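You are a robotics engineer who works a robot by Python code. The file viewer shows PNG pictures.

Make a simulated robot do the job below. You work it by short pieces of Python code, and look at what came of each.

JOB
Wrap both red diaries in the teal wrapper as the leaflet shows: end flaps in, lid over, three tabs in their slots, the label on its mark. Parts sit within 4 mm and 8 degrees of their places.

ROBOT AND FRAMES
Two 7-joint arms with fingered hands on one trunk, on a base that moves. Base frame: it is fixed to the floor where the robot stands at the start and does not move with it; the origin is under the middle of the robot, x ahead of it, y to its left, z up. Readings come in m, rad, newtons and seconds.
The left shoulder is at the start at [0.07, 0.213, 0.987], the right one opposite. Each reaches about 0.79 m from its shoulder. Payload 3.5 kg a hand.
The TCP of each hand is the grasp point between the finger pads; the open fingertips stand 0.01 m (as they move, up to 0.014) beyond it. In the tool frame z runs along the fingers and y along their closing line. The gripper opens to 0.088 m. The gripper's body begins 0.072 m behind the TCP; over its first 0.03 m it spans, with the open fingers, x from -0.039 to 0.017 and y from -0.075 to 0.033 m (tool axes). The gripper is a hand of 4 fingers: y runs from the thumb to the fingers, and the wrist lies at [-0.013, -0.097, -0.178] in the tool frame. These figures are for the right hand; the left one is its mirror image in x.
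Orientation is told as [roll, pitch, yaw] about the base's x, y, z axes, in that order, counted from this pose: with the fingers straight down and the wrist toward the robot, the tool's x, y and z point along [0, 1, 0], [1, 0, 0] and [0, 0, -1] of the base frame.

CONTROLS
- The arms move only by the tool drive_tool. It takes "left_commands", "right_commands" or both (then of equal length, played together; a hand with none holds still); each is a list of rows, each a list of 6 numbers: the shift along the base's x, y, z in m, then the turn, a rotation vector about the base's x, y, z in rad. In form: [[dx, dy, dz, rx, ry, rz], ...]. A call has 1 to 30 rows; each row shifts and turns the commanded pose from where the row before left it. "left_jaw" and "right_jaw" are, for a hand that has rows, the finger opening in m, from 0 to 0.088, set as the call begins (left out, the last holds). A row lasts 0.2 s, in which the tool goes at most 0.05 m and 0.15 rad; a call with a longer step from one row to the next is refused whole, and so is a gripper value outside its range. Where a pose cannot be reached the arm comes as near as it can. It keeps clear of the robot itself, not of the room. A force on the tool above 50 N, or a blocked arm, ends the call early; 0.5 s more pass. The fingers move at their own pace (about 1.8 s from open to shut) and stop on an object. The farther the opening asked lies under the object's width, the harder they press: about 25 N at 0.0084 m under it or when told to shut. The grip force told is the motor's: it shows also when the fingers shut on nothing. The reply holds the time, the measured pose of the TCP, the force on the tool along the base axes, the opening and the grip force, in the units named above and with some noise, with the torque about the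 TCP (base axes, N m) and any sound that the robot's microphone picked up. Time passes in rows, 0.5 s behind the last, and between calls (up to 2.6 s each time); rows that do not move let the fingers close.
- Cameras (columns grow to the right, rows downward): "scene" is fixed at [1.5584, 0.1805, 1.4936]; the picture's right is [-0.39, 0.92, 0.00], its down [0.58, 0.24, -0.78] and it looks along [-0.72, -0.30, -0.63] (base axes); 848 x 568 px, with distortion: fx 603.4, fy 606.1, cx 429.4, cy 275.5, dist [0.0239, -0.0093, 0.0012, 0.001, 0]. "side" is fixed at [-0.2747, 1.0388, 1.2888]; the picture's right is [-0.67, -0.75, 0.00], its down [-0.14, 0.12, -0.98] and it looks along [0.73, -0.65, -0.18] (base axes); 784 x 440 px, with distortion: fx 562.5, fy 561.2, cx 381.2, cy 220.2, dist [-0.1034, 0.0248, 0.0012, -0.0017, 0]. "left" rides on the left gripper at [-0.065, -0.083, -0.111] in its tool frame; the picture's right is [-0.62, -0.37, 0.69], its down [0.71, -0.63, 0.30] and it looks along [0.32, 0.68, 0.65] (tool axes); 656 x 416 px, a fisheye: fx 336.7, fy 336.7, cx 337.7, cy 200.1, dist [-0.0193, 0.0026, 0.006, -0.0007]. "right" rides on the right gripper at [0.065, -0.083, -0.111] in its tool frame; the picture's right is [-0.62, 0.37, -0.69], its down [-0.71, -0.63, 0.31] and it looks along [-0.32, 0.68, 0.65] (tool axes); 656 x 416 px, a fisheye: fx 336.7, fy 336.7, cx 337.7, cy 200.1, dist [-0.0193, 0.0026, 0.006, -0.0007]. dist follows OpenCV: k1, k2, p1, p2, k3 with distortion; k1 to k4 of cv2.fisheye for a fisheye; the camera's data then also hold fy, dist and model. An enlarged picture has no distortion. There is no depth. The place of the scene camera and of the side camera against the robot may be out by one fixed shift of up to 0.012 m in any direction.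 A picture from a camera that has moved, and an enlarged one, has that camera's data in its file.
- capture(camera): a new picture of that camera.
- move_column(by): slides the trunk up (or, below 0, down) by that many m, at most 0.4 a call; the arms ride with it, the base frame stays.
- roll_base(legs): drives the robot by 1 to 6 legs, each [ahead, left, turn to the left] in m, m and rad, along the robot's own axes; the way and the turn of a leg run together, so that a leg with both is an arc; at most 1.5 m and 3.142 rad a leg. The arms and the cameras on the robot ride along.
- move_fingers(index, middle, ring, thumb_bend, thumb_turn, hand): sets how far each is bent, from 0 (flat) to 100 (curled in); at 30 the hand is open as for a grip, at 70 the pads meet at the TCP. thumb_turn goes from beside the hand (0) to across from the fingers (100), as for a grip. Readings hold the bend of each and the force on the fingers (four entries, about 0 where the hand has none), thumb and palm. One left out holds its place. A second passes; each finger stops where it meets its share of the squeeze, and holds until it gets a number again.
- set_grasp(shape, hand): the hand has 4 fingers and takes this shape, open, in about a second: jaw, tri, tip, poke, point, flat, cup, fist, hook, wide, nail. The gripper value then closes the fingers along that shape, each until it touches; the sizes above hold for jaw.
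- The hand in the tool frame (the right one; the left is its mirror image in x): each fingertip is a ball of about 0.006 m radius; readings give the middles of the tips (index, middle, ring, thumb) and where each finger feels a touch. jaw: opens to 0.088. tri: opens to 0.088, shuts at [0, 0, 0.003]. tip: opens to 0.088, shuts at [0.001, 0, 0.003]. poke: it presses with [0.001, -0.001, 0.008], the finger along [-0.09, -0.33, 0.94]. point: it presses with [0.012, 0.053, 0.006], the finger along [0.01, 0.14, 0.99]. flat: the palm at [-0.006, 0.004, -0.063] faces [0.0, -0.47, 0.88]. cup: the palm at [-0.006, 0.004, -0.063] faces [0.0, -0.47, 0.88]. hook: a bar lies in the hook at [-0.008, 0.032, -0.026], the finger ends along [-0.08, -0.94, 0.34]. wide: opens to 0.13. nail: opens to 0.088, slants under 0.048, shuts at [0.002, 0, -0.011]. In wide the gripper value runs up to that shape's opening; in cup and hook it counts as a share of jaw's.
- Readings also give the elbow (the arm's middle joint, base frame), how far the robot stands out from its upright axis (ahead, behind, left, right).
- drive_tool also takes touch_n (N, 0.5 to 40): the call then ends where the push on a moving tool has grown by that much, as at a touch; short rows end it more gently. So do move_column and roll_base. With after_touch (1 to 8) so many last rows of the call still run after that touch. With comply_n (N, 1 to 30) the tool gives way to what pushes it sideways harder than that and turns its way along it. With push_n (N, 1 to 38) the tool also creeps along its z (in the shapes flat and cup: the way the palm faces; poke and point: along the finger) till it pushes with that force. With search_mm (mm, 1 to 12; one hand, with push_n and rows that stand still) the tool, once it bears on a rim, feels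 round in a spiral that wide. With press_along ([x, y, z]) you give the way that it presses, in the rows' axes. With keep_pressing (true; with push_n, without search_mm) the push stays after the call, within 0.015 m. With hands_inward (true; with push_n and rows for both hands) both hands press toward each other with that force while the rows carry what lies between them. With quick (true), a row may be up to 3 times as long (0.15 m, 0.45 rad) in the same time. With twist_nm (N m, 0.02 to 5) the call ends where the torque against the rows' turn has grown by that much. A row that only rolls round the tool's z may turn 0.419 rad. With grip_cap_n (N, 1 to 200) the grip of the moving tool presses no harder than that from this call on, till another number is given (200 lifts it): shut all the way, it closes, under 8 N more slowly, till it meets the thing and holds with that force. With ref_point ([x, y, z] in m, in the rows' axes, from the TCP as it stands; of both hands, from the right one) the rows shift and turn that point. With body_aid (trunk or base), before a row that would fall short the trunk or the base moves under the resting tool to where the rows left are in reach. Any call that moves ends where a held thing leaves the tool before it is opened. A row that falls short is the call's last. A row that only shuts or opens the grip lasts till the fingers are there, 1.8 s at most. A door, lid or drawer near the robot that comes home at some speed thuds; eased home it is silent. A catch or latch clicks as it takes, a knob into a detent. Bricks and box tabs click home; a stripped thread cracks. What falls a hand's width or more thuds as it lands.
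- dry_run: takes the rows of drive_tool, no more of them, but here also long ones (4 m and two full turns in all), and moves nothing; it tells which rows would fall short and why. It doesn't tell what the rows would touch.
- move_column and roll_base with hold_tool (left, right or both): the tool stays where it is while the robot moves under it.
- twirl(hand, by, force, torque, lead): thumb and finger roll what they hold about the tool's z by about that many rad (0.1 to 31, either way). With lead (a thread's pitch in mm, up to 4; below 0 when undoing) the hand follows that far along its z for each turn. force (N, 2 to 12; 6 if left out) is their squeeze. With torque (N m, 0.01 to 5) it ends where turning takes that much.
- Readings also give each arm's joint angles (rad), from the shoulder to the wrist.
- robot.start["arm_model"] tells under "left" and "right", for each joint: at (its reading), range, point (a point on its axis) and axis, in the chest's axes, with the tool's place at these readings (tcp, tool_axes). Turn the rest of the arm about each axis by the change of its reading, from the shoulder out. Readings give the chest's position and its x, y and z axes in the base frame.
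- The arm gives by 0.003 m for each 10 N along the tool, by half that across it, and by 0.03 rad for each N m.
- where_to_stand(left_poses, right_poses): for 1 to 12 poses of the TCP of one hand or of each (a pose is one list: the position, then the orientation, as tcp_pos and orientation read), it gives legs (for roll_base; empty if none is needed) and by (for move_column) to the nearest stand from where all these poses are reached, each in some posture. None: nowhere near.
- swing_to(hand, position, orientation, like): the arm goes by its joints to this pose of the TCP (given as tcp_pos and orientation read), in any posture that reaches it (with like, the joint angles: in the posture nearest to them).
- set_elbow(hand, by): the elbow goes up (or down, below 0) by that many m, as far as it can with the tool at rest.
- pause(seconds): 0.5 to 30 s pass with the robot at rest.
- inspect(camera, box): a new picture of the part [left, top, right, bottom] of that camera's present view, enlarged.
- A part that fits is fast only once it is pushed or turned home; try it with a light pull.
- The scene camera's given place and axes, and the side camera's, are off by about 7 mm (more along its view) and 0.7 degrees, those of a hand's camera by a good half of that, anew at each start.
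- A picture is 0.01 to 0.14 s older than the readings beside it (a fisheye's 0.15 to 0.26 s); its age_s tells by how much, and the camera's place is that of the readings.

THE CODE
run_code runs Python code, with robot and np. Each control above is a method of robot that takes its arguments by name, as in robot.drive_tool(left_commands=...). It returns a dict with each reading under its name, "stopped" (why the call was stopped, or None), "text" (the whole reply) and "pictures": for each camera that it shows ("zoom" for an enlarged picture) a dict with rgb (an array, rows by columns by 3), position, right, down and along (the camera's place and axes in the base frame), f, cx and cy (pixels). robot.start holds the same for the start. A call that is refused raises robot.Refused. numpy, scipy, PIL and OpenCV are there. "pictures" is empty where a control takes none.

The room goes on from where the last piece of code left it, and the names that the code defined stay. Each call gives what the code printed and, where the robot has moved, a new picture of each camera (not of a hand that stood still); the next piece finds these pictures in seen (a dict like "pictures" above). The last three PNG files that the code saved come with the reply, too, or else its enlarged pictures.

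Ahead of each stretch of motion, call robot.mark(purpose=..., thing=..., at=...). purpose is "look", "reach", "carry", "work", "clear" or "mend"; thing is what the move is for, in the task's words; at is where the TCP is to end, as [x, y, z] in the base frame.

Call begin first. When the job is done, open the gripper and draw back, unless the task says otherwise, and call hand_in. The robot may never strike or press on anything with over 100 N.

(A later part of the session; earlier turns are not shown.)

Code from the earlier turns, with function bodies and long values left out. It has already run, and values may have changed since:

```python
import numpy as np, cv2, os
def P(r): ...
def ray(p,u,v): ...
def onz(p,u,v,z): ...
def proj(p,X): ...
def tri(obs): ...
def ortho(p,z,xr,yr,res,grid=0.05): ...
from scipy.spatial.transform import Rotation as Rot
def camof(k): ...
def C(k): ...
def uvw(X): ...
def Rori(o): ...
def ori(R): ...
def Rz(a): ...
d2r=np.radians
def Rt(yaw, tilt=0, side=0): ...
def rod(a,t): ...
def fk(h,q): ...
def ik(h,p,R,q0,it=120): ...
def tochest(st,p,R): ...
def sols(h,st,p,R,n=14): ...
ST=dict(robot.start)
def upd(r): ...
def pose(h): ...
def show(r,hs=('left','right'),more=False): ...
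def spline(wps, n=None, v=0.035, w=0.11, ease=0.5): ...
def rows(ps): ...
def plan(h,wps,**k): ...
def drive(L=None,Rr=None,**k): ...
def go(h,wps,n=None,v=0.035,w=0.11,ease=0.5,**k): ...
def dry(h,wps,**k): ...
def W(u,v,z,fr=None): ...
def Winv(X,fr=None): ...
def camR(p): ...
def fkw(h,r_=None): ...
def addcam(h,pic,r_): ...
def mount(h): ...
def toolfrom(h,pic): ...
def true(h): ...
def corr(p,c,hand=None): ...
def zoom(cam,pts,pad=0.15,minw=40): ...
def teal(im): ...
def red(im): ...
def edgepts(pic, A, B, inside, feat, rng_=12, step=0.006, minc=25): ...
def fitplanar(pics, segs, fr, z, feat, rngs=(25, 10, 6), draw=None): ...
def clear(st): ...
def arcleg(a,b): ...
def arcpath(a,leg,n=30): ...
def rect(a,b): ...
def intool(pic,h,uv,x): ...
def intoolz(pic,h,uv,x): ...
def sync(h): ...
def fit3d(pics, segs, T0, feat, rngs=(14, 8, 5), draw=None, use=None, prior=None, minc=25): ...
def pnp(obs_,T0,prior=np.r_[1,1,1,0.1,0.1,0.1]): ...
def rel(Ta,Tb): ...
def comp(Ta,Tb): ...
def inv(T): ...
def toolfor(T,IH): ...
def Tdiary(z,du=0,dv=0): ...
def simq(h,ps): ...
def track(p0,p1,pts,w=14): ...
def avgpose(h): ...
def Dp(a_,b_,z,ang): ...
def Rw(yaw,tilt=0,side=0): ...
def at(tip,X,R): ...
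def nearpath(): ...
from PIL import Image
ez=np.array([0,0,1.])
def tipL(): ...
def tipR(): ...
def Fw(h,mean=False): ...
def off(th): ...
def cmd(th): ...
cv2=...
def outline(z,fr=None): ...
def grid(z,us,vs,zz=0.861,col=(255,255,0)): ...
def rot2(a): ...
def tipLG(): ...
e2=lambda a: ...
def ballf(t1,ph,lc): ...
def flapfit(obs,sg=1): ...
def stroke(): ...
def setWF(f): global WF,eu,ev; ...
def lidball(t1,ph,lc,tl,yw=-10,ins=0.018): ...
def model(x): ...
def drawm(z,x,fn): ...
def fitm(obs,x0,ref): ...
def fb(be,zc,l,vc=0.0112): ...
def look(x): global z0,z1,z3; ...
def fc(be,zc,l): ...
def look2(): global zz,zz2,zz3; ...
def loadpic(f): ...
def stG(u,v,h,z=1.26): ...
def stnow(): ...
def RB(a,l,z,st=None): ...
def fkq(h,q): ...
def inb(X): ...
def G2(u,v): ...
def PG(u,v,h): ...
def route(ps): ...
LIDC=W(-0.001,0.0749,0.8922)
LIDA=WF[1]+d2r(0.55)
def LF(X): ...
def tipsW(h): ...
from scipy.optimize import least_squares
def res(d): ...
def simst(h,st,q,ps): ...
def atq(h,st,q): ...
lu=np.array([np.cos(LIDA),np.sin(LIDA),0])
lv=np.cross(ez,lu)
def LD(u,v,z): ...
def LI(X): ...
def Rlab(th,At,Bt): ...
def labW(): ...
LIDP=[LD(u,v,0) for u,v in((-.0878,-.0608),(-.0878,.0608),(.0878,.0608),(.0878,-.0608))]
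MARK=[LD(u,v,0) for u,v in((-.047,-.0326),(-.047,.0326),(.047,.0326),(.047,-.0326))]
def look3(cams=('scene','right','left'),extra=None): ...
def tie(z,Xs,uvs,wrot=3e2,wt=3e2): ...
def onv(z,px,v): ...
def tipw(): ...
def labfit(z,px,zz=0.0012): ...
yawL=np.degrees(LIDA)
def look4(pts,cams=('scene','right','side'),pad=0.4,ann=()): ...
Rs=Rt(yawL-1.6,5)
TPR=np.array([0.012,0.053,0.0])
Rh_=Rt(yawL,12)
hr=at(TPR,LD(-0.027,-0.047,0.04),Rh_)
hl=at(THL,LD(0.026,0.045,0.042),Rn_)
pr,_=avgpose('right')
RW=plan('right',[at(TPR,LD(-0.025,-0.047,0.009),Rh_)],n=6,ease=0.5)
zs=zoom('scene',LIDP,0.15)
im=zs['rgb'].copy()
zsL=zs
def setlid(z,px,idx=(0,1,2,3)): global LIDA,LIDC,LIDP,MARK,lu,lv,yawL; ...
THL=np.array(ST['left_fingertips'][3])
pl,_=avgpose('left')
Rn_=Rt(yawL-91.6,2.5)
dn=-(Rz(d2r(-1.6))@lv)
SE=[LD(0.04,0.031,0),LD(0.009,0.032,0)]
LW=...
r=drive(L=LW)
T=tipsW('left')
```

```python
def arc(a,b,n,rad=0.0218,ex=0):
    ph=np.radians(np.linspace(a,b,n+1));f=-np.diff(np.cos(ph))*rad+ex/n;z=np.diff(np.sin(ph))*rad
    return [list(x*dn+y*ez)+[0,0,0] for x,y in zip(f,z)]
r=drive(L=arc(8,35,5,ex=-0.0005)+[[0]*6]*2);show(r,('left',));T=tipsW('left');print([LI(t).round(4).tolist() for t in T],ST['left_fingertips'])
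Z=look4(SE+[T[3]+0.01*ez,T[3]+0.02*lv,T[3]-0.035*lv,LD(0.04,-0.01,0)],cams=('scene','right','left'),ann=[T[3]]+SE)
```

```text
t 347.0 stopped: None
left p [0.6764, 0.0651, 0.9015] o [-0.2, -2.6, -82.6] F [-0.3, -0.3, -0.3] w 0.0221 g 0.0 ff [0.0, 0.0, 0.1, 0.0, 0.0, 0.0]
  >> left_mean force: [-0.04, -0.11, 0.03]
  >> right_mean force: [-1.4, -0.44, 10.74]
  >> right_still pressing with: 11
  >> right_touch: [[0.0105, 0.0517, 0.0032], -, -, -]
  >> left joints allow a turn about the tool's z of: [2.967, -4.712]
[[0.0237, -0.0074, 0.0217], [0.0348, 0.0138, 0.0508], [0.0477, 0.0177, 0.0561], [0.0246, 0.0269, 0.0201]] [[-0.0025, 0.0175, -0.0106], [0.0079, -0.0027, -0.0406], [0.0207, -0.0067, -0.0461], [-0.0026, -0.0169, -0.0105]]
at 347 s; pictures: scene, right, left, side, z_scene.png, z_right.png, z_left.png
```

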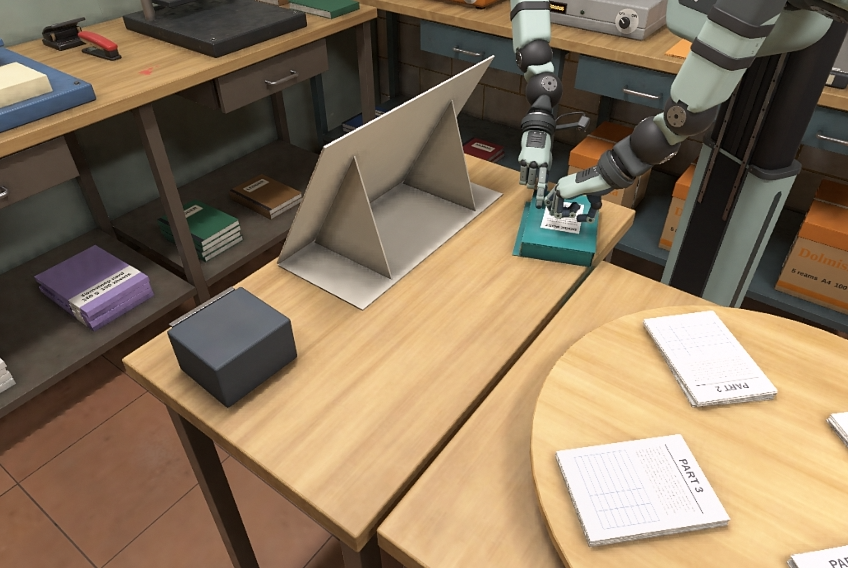

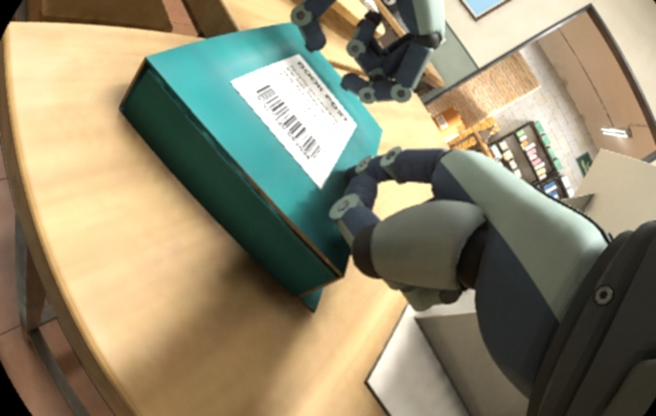

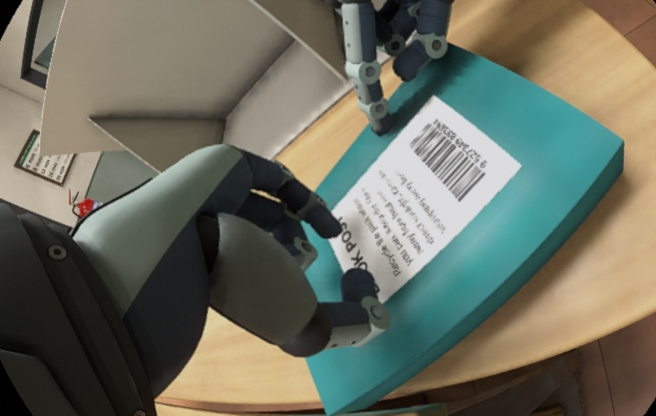

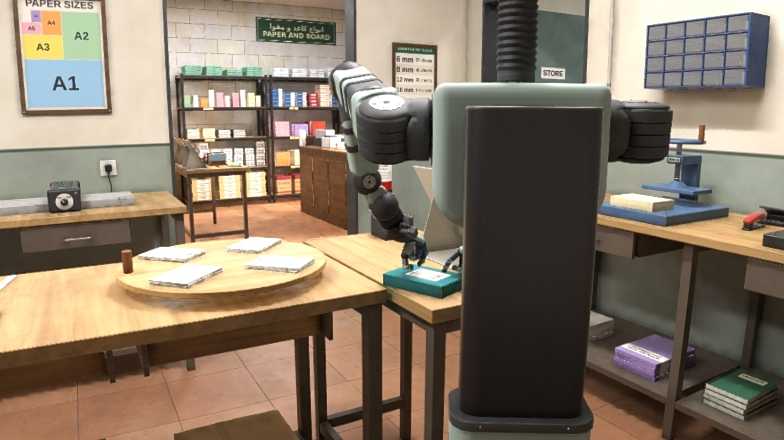

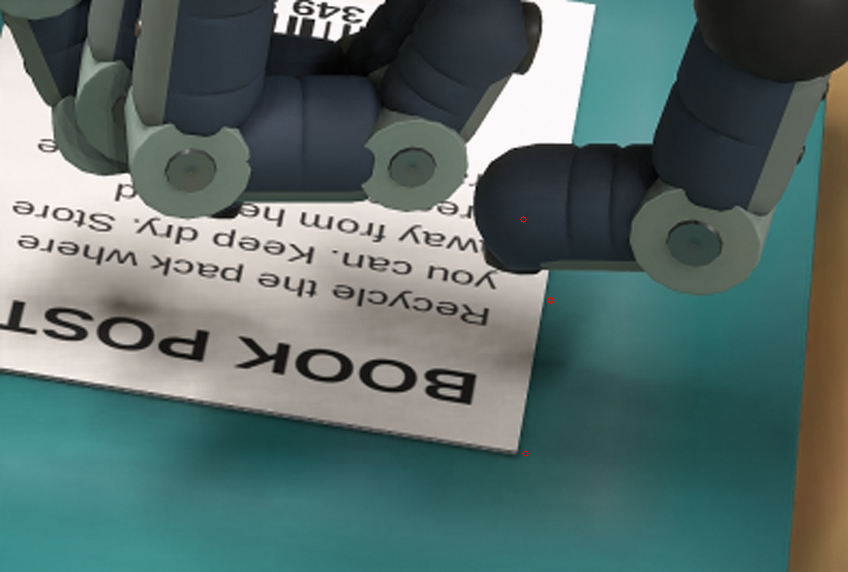

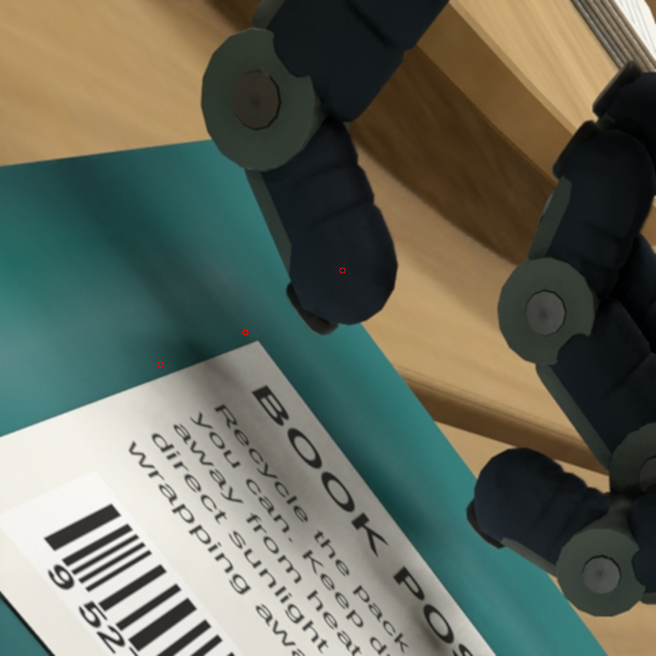

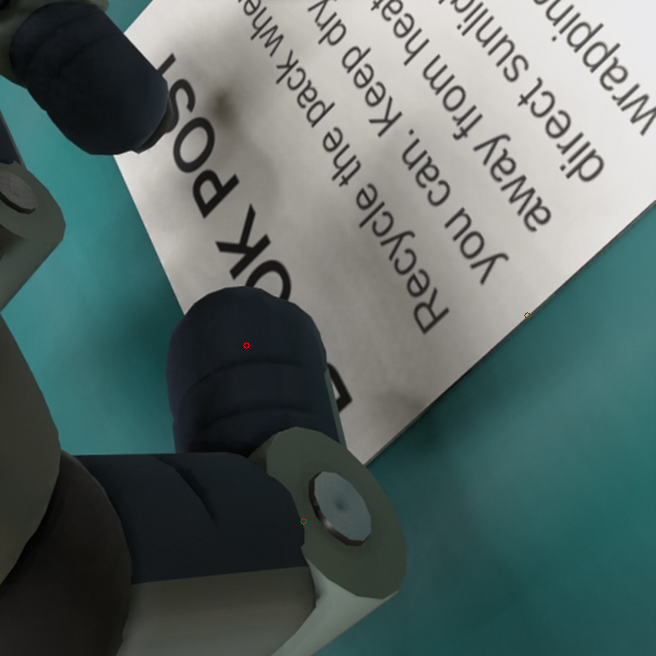

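```python
NP=np.array([0.0,-0.0135,-0.005])
def mF(h='left'):
    F=np.array(ST[h+'_mean force']);return np.array([F@lu,-(F@dn),F[2]])
def nstep(dz,df,dt,n=1,still=2):
    R=pose('left')[1];rv=np.cross(dn,ez)*d2r(dt)   # fingers tip forward/up
    out=[]
    for i in range(n):
        Q=Rot.from_rotvec(rv/n).as_matrix();sh=(dz*ez+df*dn)/n-(Q@R-R)@NP;R=Q@R;out.append(list(sh)+list(rv/n))
    r=drive(L=out+[[0]*6]*still)
    p,R=avgpose('left');print('nail',LI(p+R@NP).round(4),'tilt %.1f'%np.degrees(np.arcsin((R[:,2])@dn)),'F(u,back,up)',mF().round(2),'thumb',ST['left_finger forces'][4],'touch',(ST.get('left_touch') or [0]*4)[3] if 'left_touch' in r else None,r['stopped'])
    return r
pl,_=avgpose('left');ST['left_tcp_pos']=pl.tolist();THL=np.array([-0.0012,-0.0175,-0.011])
Rn_=Rt(yawL-91.6,3)
r=go('left',[at(THL,LD(0.027,0.036,0.019),Rn_),at(THL,LD(0.027,0.0395,0.008),Rn_)],n=4,ease=0.6);print([LI(t).round(4).tolist() for t in tipsW('left')])
r=drive(L=[[0]*6]*2+[list(0.0072*dn*f)+[0,0,0] for f in (0.25,0.28,0.22,0.15,0.1)]+[[0]*6]*2,push_n=3,press_along=[0,0,-1]);p,R=avgpose('left');print('nail',LI(p+R@NP).round(4),mF().round(2),ST['left_finger forces'],ST['left_touch'])
H=mF()[1]
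if H>2:
    r=nstep(0.0042,0.0008+max(0,4.0-H)*0.0007,7,n=3)
    for i,(dz,df,dt) in enumerate([(0.0015,0.0005,4),(0.0015,0.0006,4),(0.0015,0.0007,4),(0.0015,0.0008,3)]):
        F=mF()
        if F[1]<1.5 or F[2]>0.7:break
        r=nstep(dz,df,dt)
T=tipsW('left')
Z=look4(SE+[T[3]+0.01*ez,T[3]+0.02*lv,T[3]-0.035*lv,LD(0.04,-0.01,0)],cams=('scene','right','left'),ann=[T[3]]+SE)
```

```text
[[0.0246, 0.005, 0.0086], [0.0357, 0.0265, 0.0375], [0.0486, 0.0304, 0.0428], [0.0255, 0.0394, 0.0067]]
nail [ 0.0281  0.0298 -0.0013] [-0.58  3.18  4.13] [0.0, 0.1, 0.0, 0.0, 5.9, 0.1] [None, None, None, [0.0005, -0.0163, -0.0054]]
nail [0.0297 0.026  0.003 ] tilt 9.9 F(u,back,up) [0.24 0.25 0.17] thumb 0.0 touch None None
at 351 s; pictures: scene, left, side, z_scene.png, z_right.png, z_left.png
```

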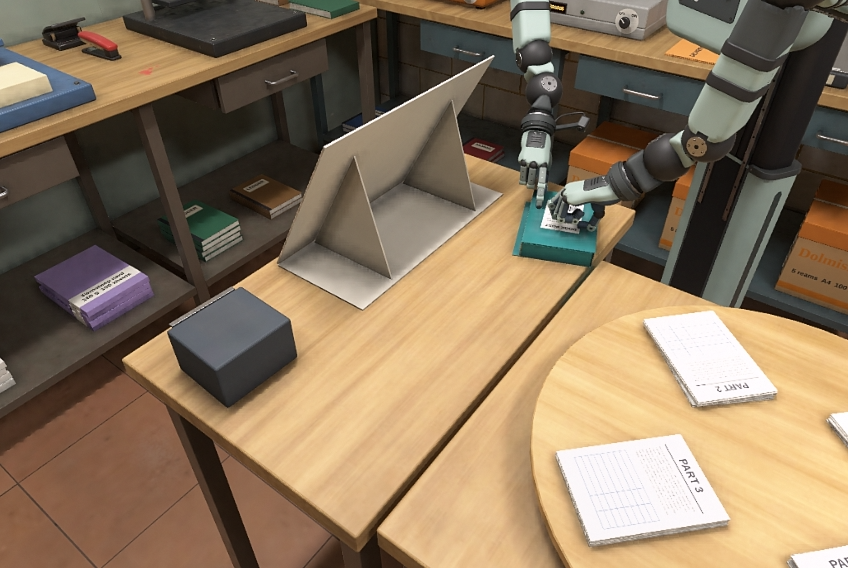

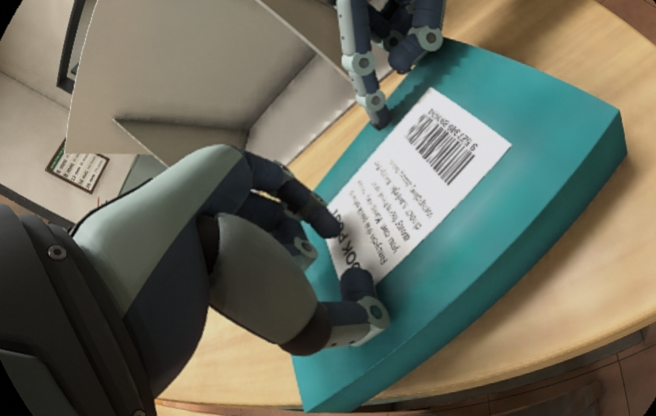

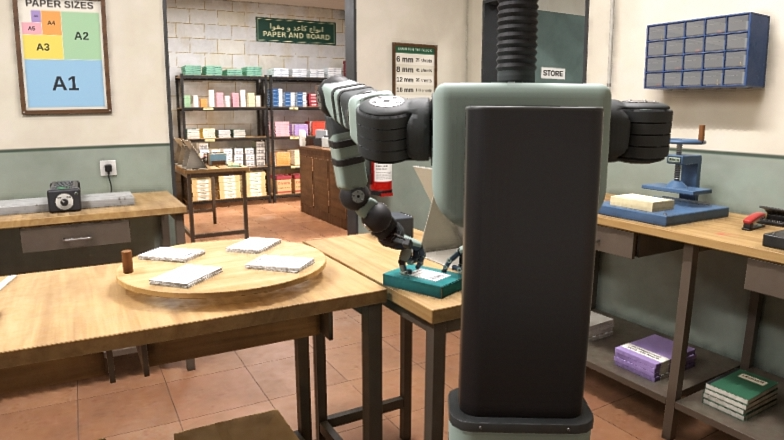

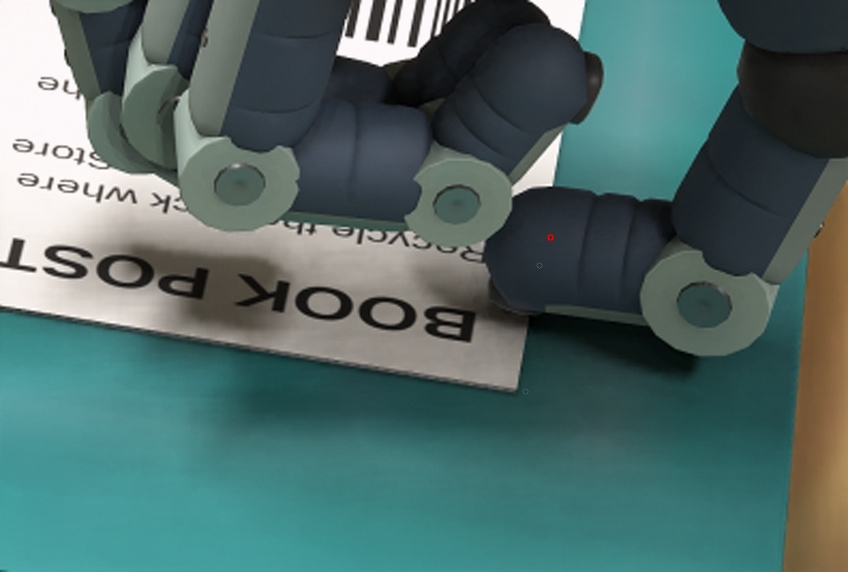

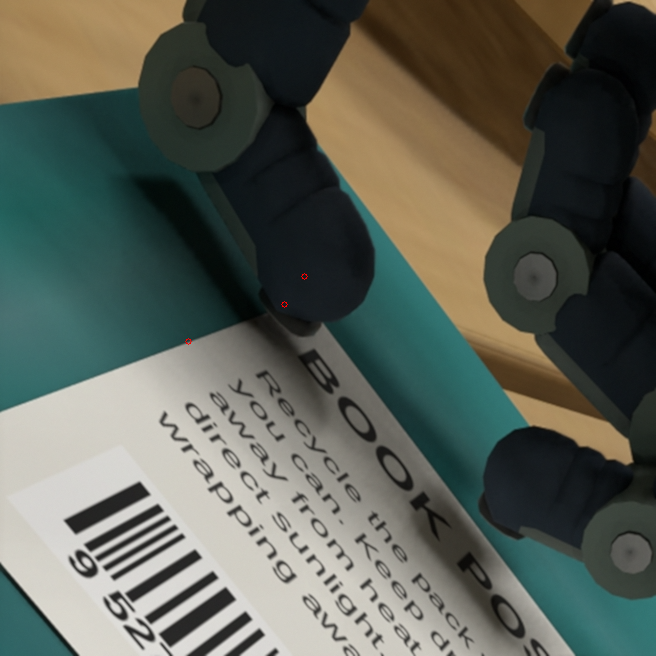

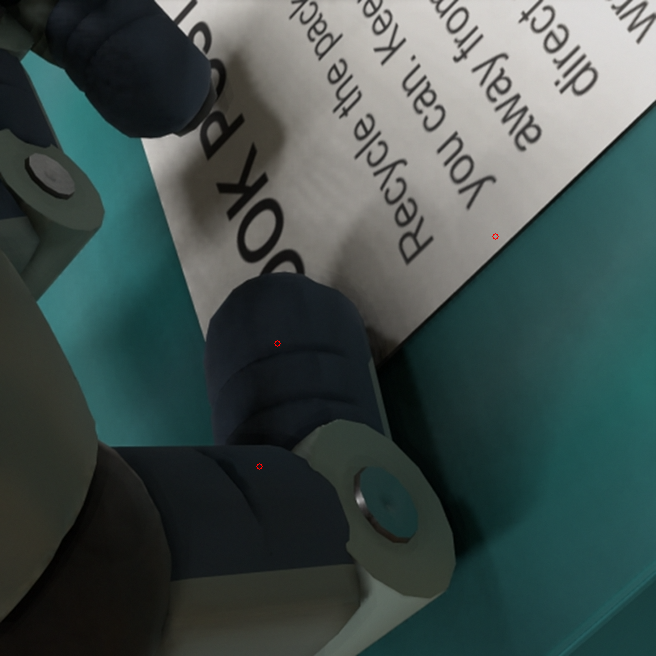

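```python
r=drive(Rr=[[0]*6]*3,push_n=17,press_along=[0,0,-1],keep_pressing=True);show(r,('right',))
pl,_=avgpose('left');ST['left_tcp_pos']=pl.tolist()
Rn_=Rt(yawL-91.6,-4)
r=go('left',[at(NP,LD(0.027,0.034,0.009),Rt(yawL-91.6,2)),at(NP,LD(0.027,0.036,0.009),Rn_)],n=3,ease=0.6)
r=upd(robot.move_fingers(hand='left',index=90));show(r,('left',),True)
p,R=avgpose('left');print(LI(p+R@NP).round(4),[LI(t).round(4).tolist() for t in tipsW('left')])
zs=zoom('scene',LIDP,0.15);im=zs['rgb'].copy()
for q in proj(zs,LIDP+MARK):cv2.circle(im,(int(round(q[0])),int(round(q[1]))),3,(255,255,0),1)
Image.fromarray(im).save('a.png');zsL=zs;T=tipsW('left')
Z=look4([T[3]+0.01*ez,T[3]+0.02*lv,T[3]-0.012*lv,T[3]-0.012*ez],cams=('scene','right'),ann=[T[3]]+SE,pad=0.2)
```

```text
t 352.2 stopped: None
right p [0.5848, -0.0167, 0.8812] o [0.5, -14.2, 8.9] F [-2.9, -1.4, 14.6] w 0.0002 g 0.0 ff [15.3, 0.0, 0.1, 0.0, 0.0, 0.0]
  >> left_mean force: [-0.07, 0.14, -0.03]
  >> right_mean force: [-2.19, -0.88, 13.86]
  >> right_still pressing with: 17
  >> right_touch: [[0.0119, 0.0533, 0.0031], -, -, -]
  >> right joints allow a turn about the tool's z of: [1.222, -2.443]
t 355.1 stopped: None
left p [0.6748, 0.0783, 0.8958] o [0.2, 3.7, -82.8] F [0.1, -0.8, 0.5] w 0.0033 g 0.1 ff [0.0, 0.0, 0.0, 0.1, 0.0, 0.0]
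   q [2.035, 0.286, 0.042, 1.981, -0.297, 0.326, -0.949] el [0.6798, 0.2469, 1.3631] 
   tips [[-0.0034, -0.0077, -0.0264], [0.0079, -0.0027, -0.0406], [0.0207, -0.0067, -0.0461], [-0.0022, -0.0181, -0.0106]] [86.0, 93.0, 95.0, 50.0, 100.0]
  >> left_mean force: [0.2, 0.2, -0.19]
  >> right_mean force: [-2.9, -0.91, 16.42]
  >> right_still pressing with: 17
  >> right_touch: [[0.0119, 0.0526, 0.0036], -, -, -]
base [0.2321, 0.2856, -0.812] chest [0.2328, 0.2847, 1.2603] [0.504, 0.265, 0.354, 0.323]
[0.0269 0.0359 0.0093] [[0.0232, 0.0288, 0.0303], [0.0342, 0.0226, 0.0442], [0.0471, 0.0259, 0.05], [0.0248, 0.0402, 0.0152]]
at 355 s; pictures: scene, left, side, a.png, z_scene.png, z_right.png
```

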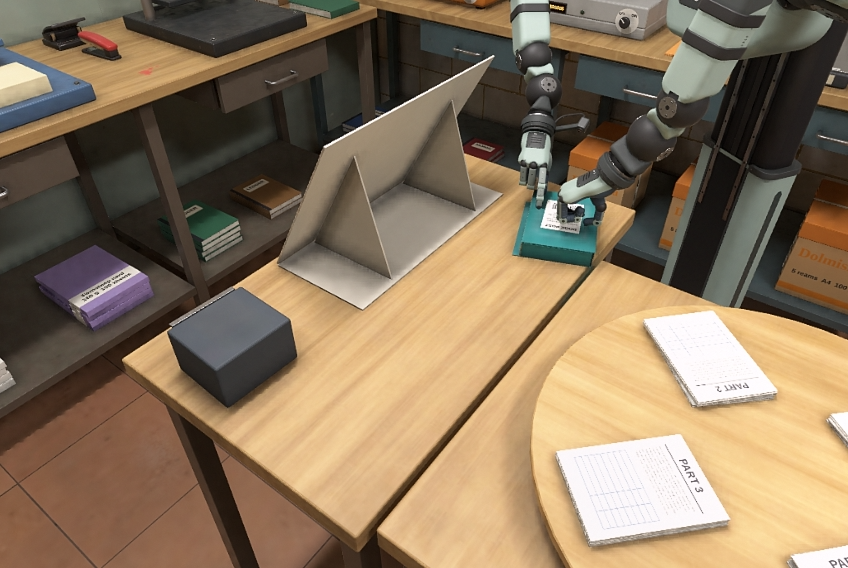

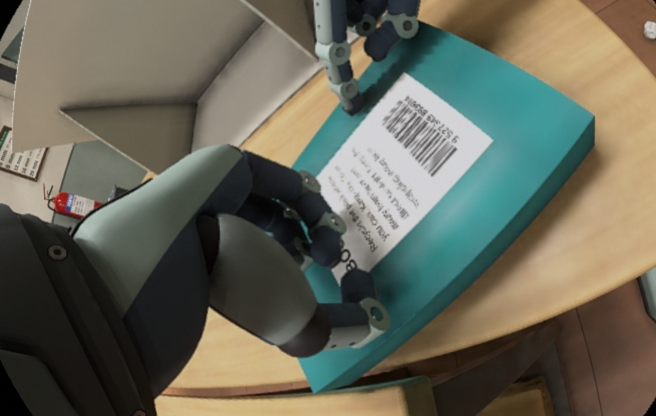

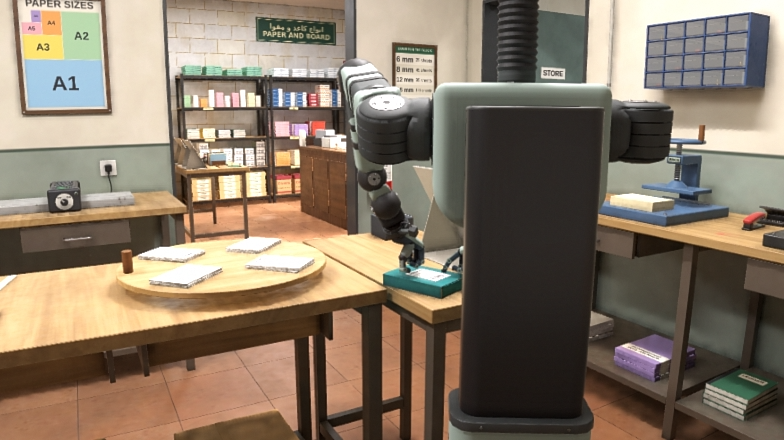

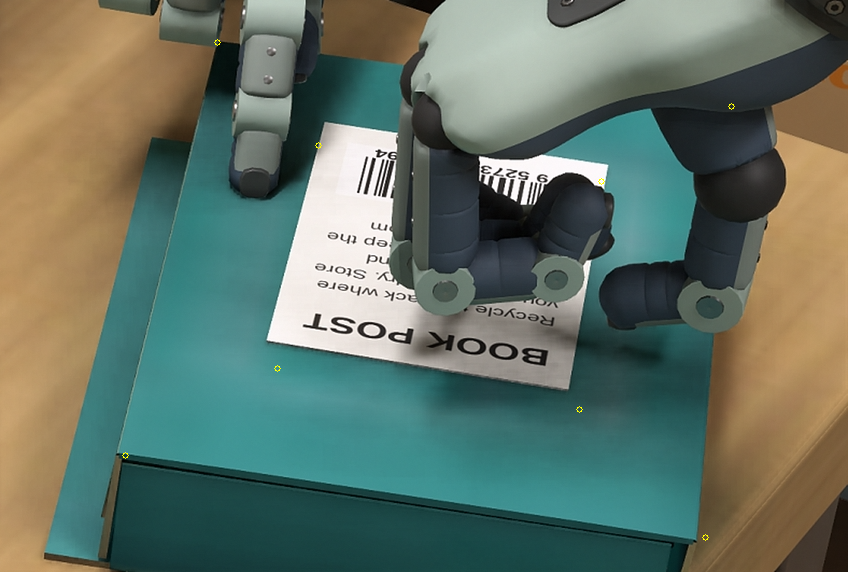

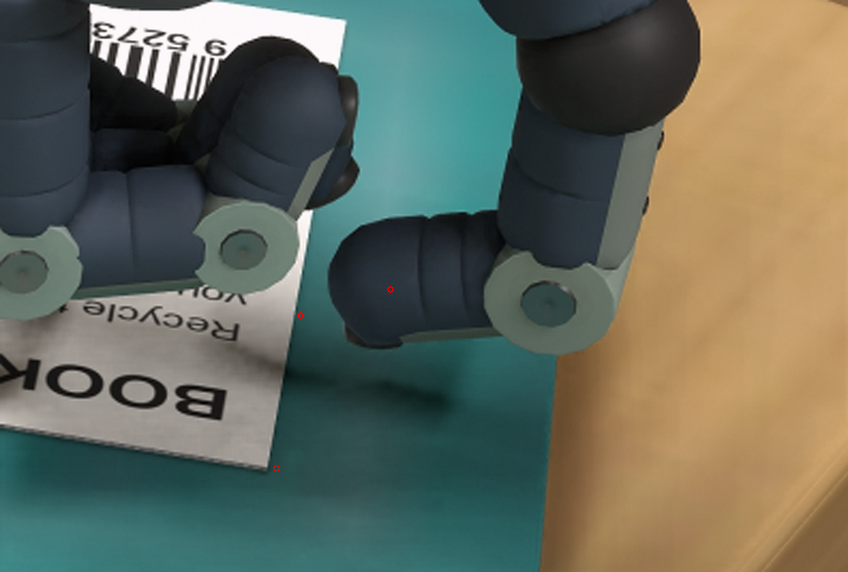

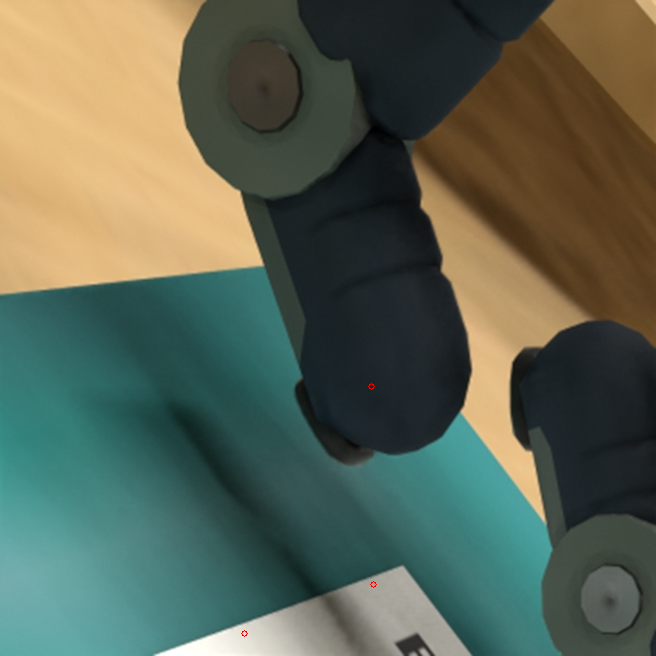

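```python
setlid(zsL,[(211,43),(697,541),(118,454)],idx=(0,2,3))
print([LI(onz(zsL,*q,0.8932)).round(4).tolist() for q in((267,341),(569,389),(607,165),(325,123))])
dn=-(Rz(d2r(-1.6))@lv)
pl,_=avgpose('left');ST['left_tcp_pos']=pl.tolist()
r=go('left',[at(NP,LD(0.027,0.0348,0.0008),Rn_)],n=2,ease=0.8)
r=drive(L=[[0]*6]*2+[list(0.009*dn*f)+[0,0,0] for f in (0.22,0.24,0.2,0.16,0.1,0.08)]+[[0]*6]*2,push_n=4,press_along=[0,0,-1]);p,R=avgpose('left');print('nail',LI(p+R@NP).round(4),mF().round(2),ST['left_finger forces'],ST['left_touch'],ST['left_fingertips'][3],ST['right_mean force'])
T=tipsW('left');SE=[LD(0.04,0.031,0),LD(0.009,0.032,0)]
Z=look4([T[3]+0.01*ez,T[3]+0.02*lv,T[3]-0.02*lv,LD(0.042,0.01,0)],cams=('scene','right'),ann=[T[3]]+SE,pad=0.2)
```

```text
lid moved [ 0.001  -0.0013] -0.26 res 0.0008
[[0.038, -0.0342, 0.001], [0.0404, 0.0316, 0.001], [-0.0537, 0.0346, 0.001], [-0.0562, -0.0308, 0.001]]
nail [ 0.0276  0.0288 -0.0001] [0.09 7.52 5.09] [0.0, 0.1, 0.0, 0.1, 11.5, 0.0] [None, None, None, [0.0005, -0.0161, -0.0034]] [-0.0017, -0.0196, -0.0107] [-2.7, -0.88, 16.88]
at 358 s; pictures: scene, left, side, z_scene.png, z_right.png
```

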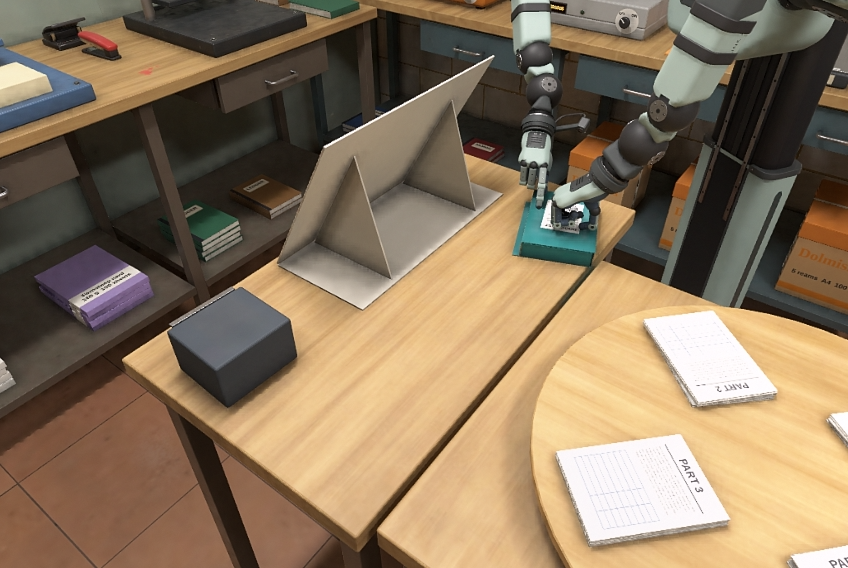

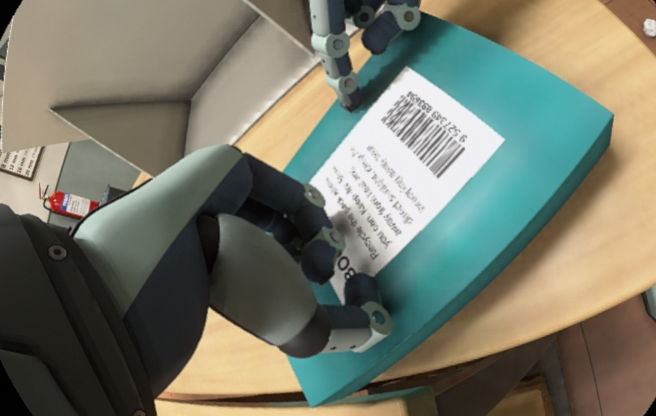

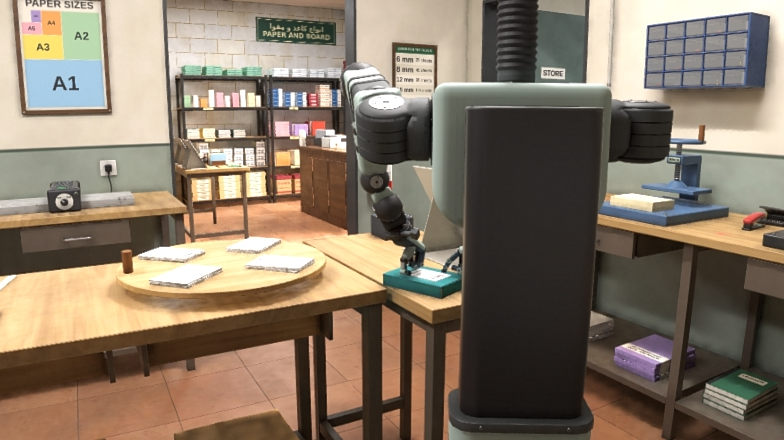

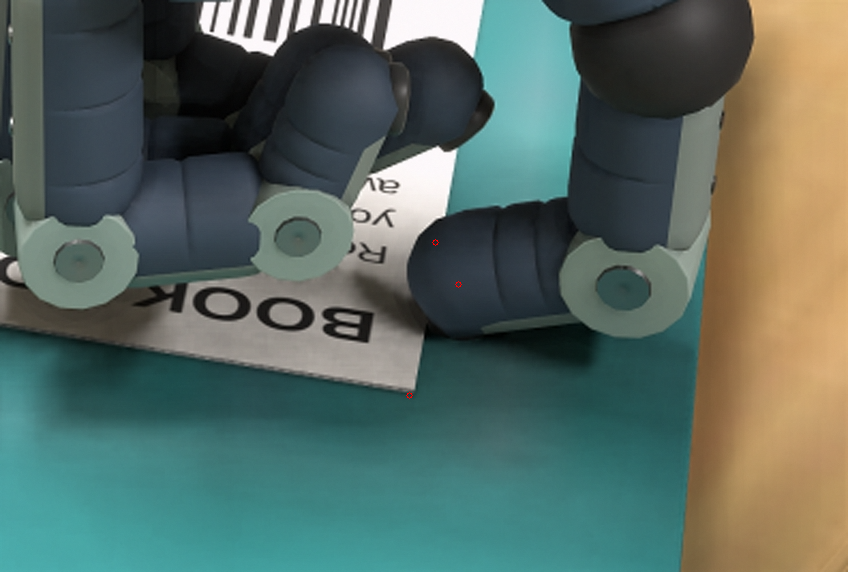

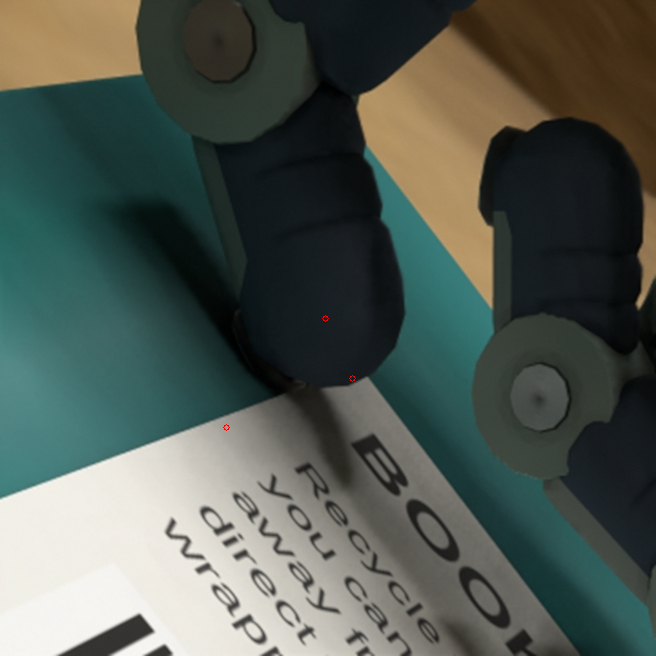

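```python
LW=[list(a*dn+b*ez)+[0,0,0] for a,b in((0.0,0.003),(0.0003,0.003),(0.0006,0.003))]+[[0]*6]*2
r=drive(L=LW);p,R=avgpose('left');print('nail',LI(p+R@NP).round(4),mF().round(2),ST['left_finger forces'],r.get('left_touch'),ST['left_fingertips'][3],ST['right_mean force']);show(r,())
T=tipsW('left')
Z=look4([T[3]+0.01*ez,T[3]+0.02*lv,T[3]-0.03*lv,LD(0.042,0.0,0)],cams=('scene','right','side'),ann=[T[3]]+SE,pad=0.2)
```

```text
nail [0.0278 0.0281 0.0074] [ 0.67  4.46 -0.7 ] [0.0, 0.0, 0.0, 0.1, 4.0, 0.0] [None, None, None, [0.0004, -0.0161, -0.0033]] [-0.0019, -0.0201, -0.0105] [-2.3, -0.65, 16.36]
t 359.4 stopped: None
  >> left_mean force: [-0.01, 4.49, -0.7]
  >> left_touch: [-, -, -, [0.0004, -0.0161, -0.0033]]
  >> right_mean force: [-2.3, -0.65, 16.36]
  >> right_still pressing with: 17
  >> right_touch: [[0.013, 0.0526, 0.003], -, -, -]
  >> left joints allow a turn about the tool's z of: [3.316, -4.189]
at 359 s; pictures: scene, right, left, side, z_scene.png, z_right.png, z_side.png
```

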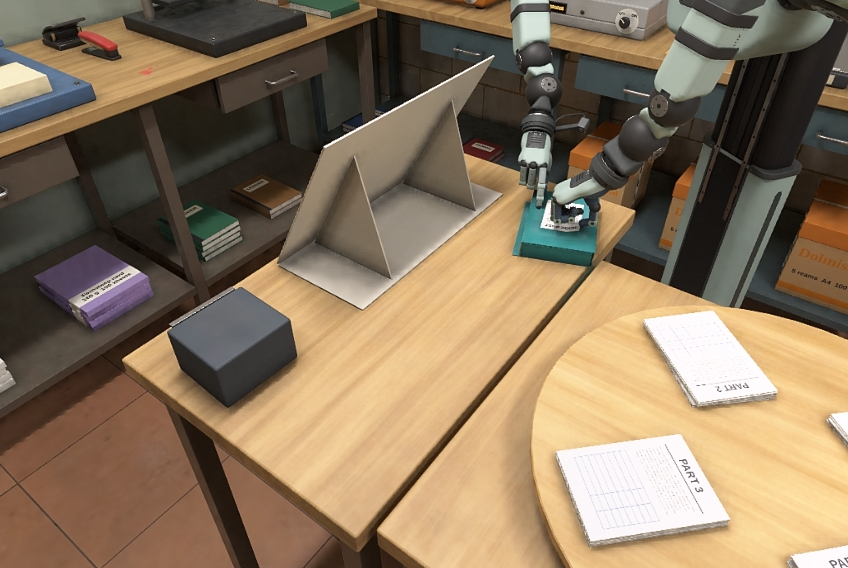

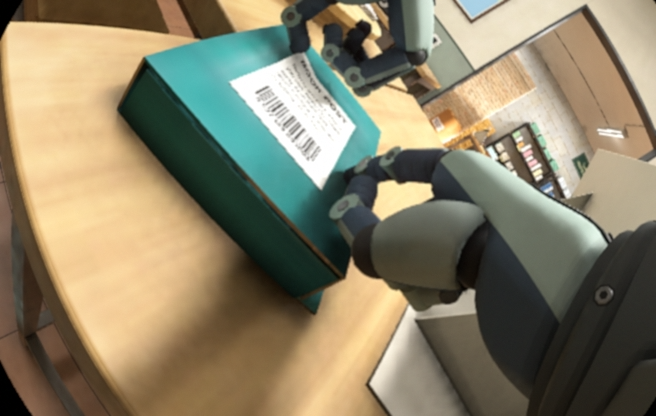

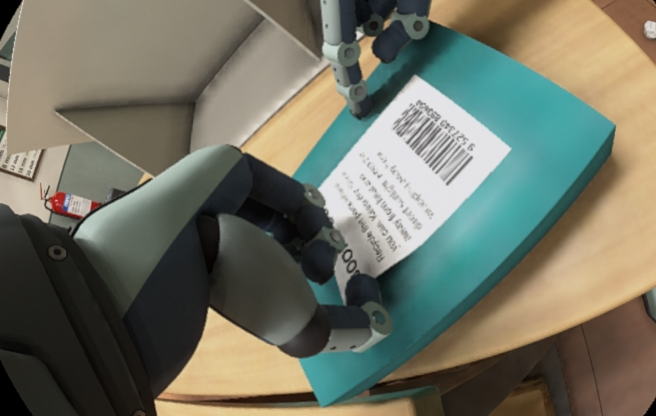

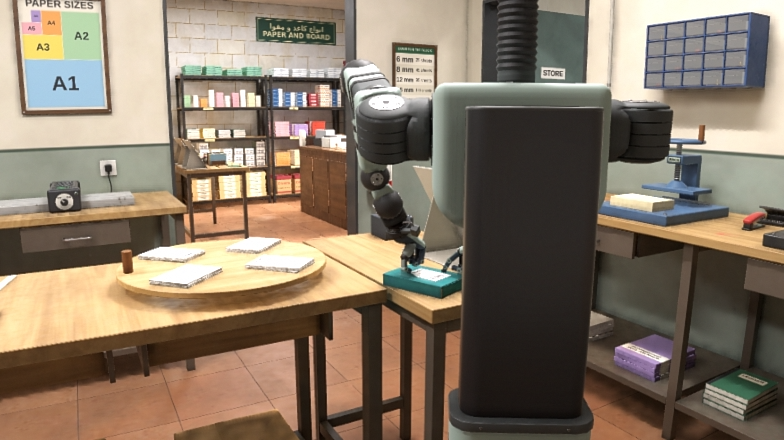

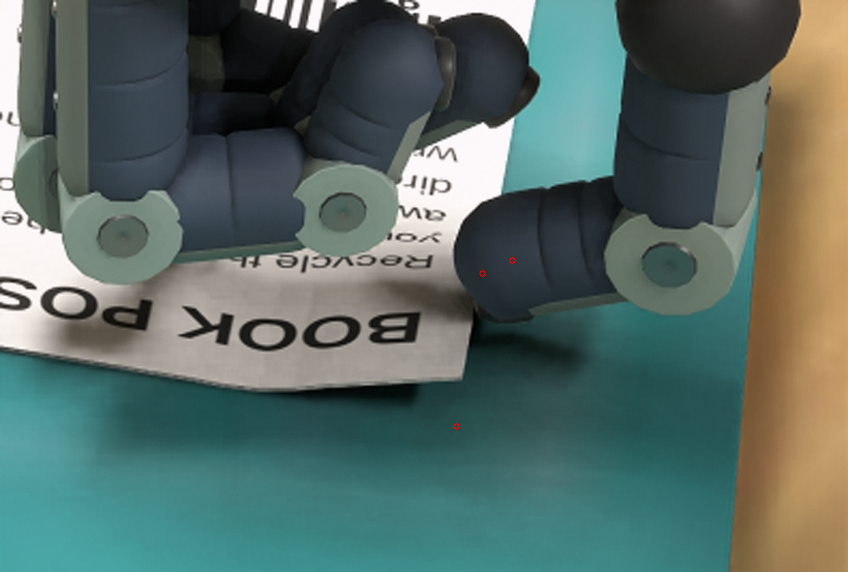

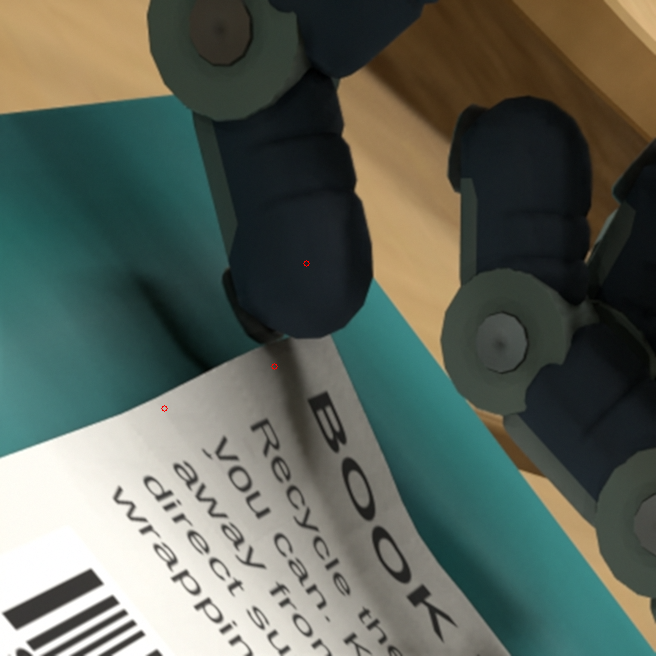

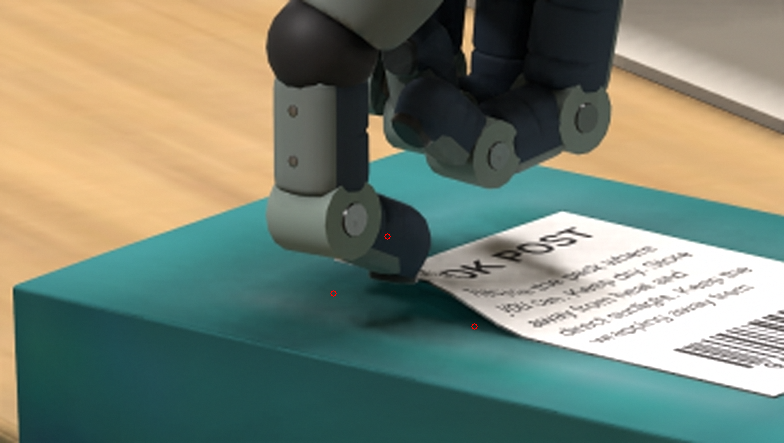

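```python
LW=[list(a*dn+b*ez)+[0,0,0] for a,b in((0.002,0.0),(0.001,0.0015),(0.001,0.002))]+[[0]*6]*2
r=drive(L=LW);p,R=avgpose('left');print('nail',LI(p+R@NP).round(4),mF().round(2),ST['left_finger forces'],r.get('left_touch'),ST['left_fingertips'][3],ST['right_mean force']);print(r['stopped'],r.get('heard'))
T=tipsW('left')
Z=look4([T[3]+0.01*ez,T[3]+0.02*lv,T[3]-0.03*lv,LD(0.042,0.0,0)],cams=('scene','right','side'),ann=[T[3]]+SE,pad=0.2)
```

```text
nail [0.0275 0.0251 0.0103] [0.89 8.05 2.02] [0.0, 0.0, 0.0, 0.1, 8.1, 0.0] [None, None, None, [0.0009, -0.017, -0.0016]] [-0.0019, -0.0216, -0.0092] [-2.19, -1.64, 16.57]
None None
at 360 s; pictures: scene, left, side, z_scene.png, z_right.png, z_side.png
```

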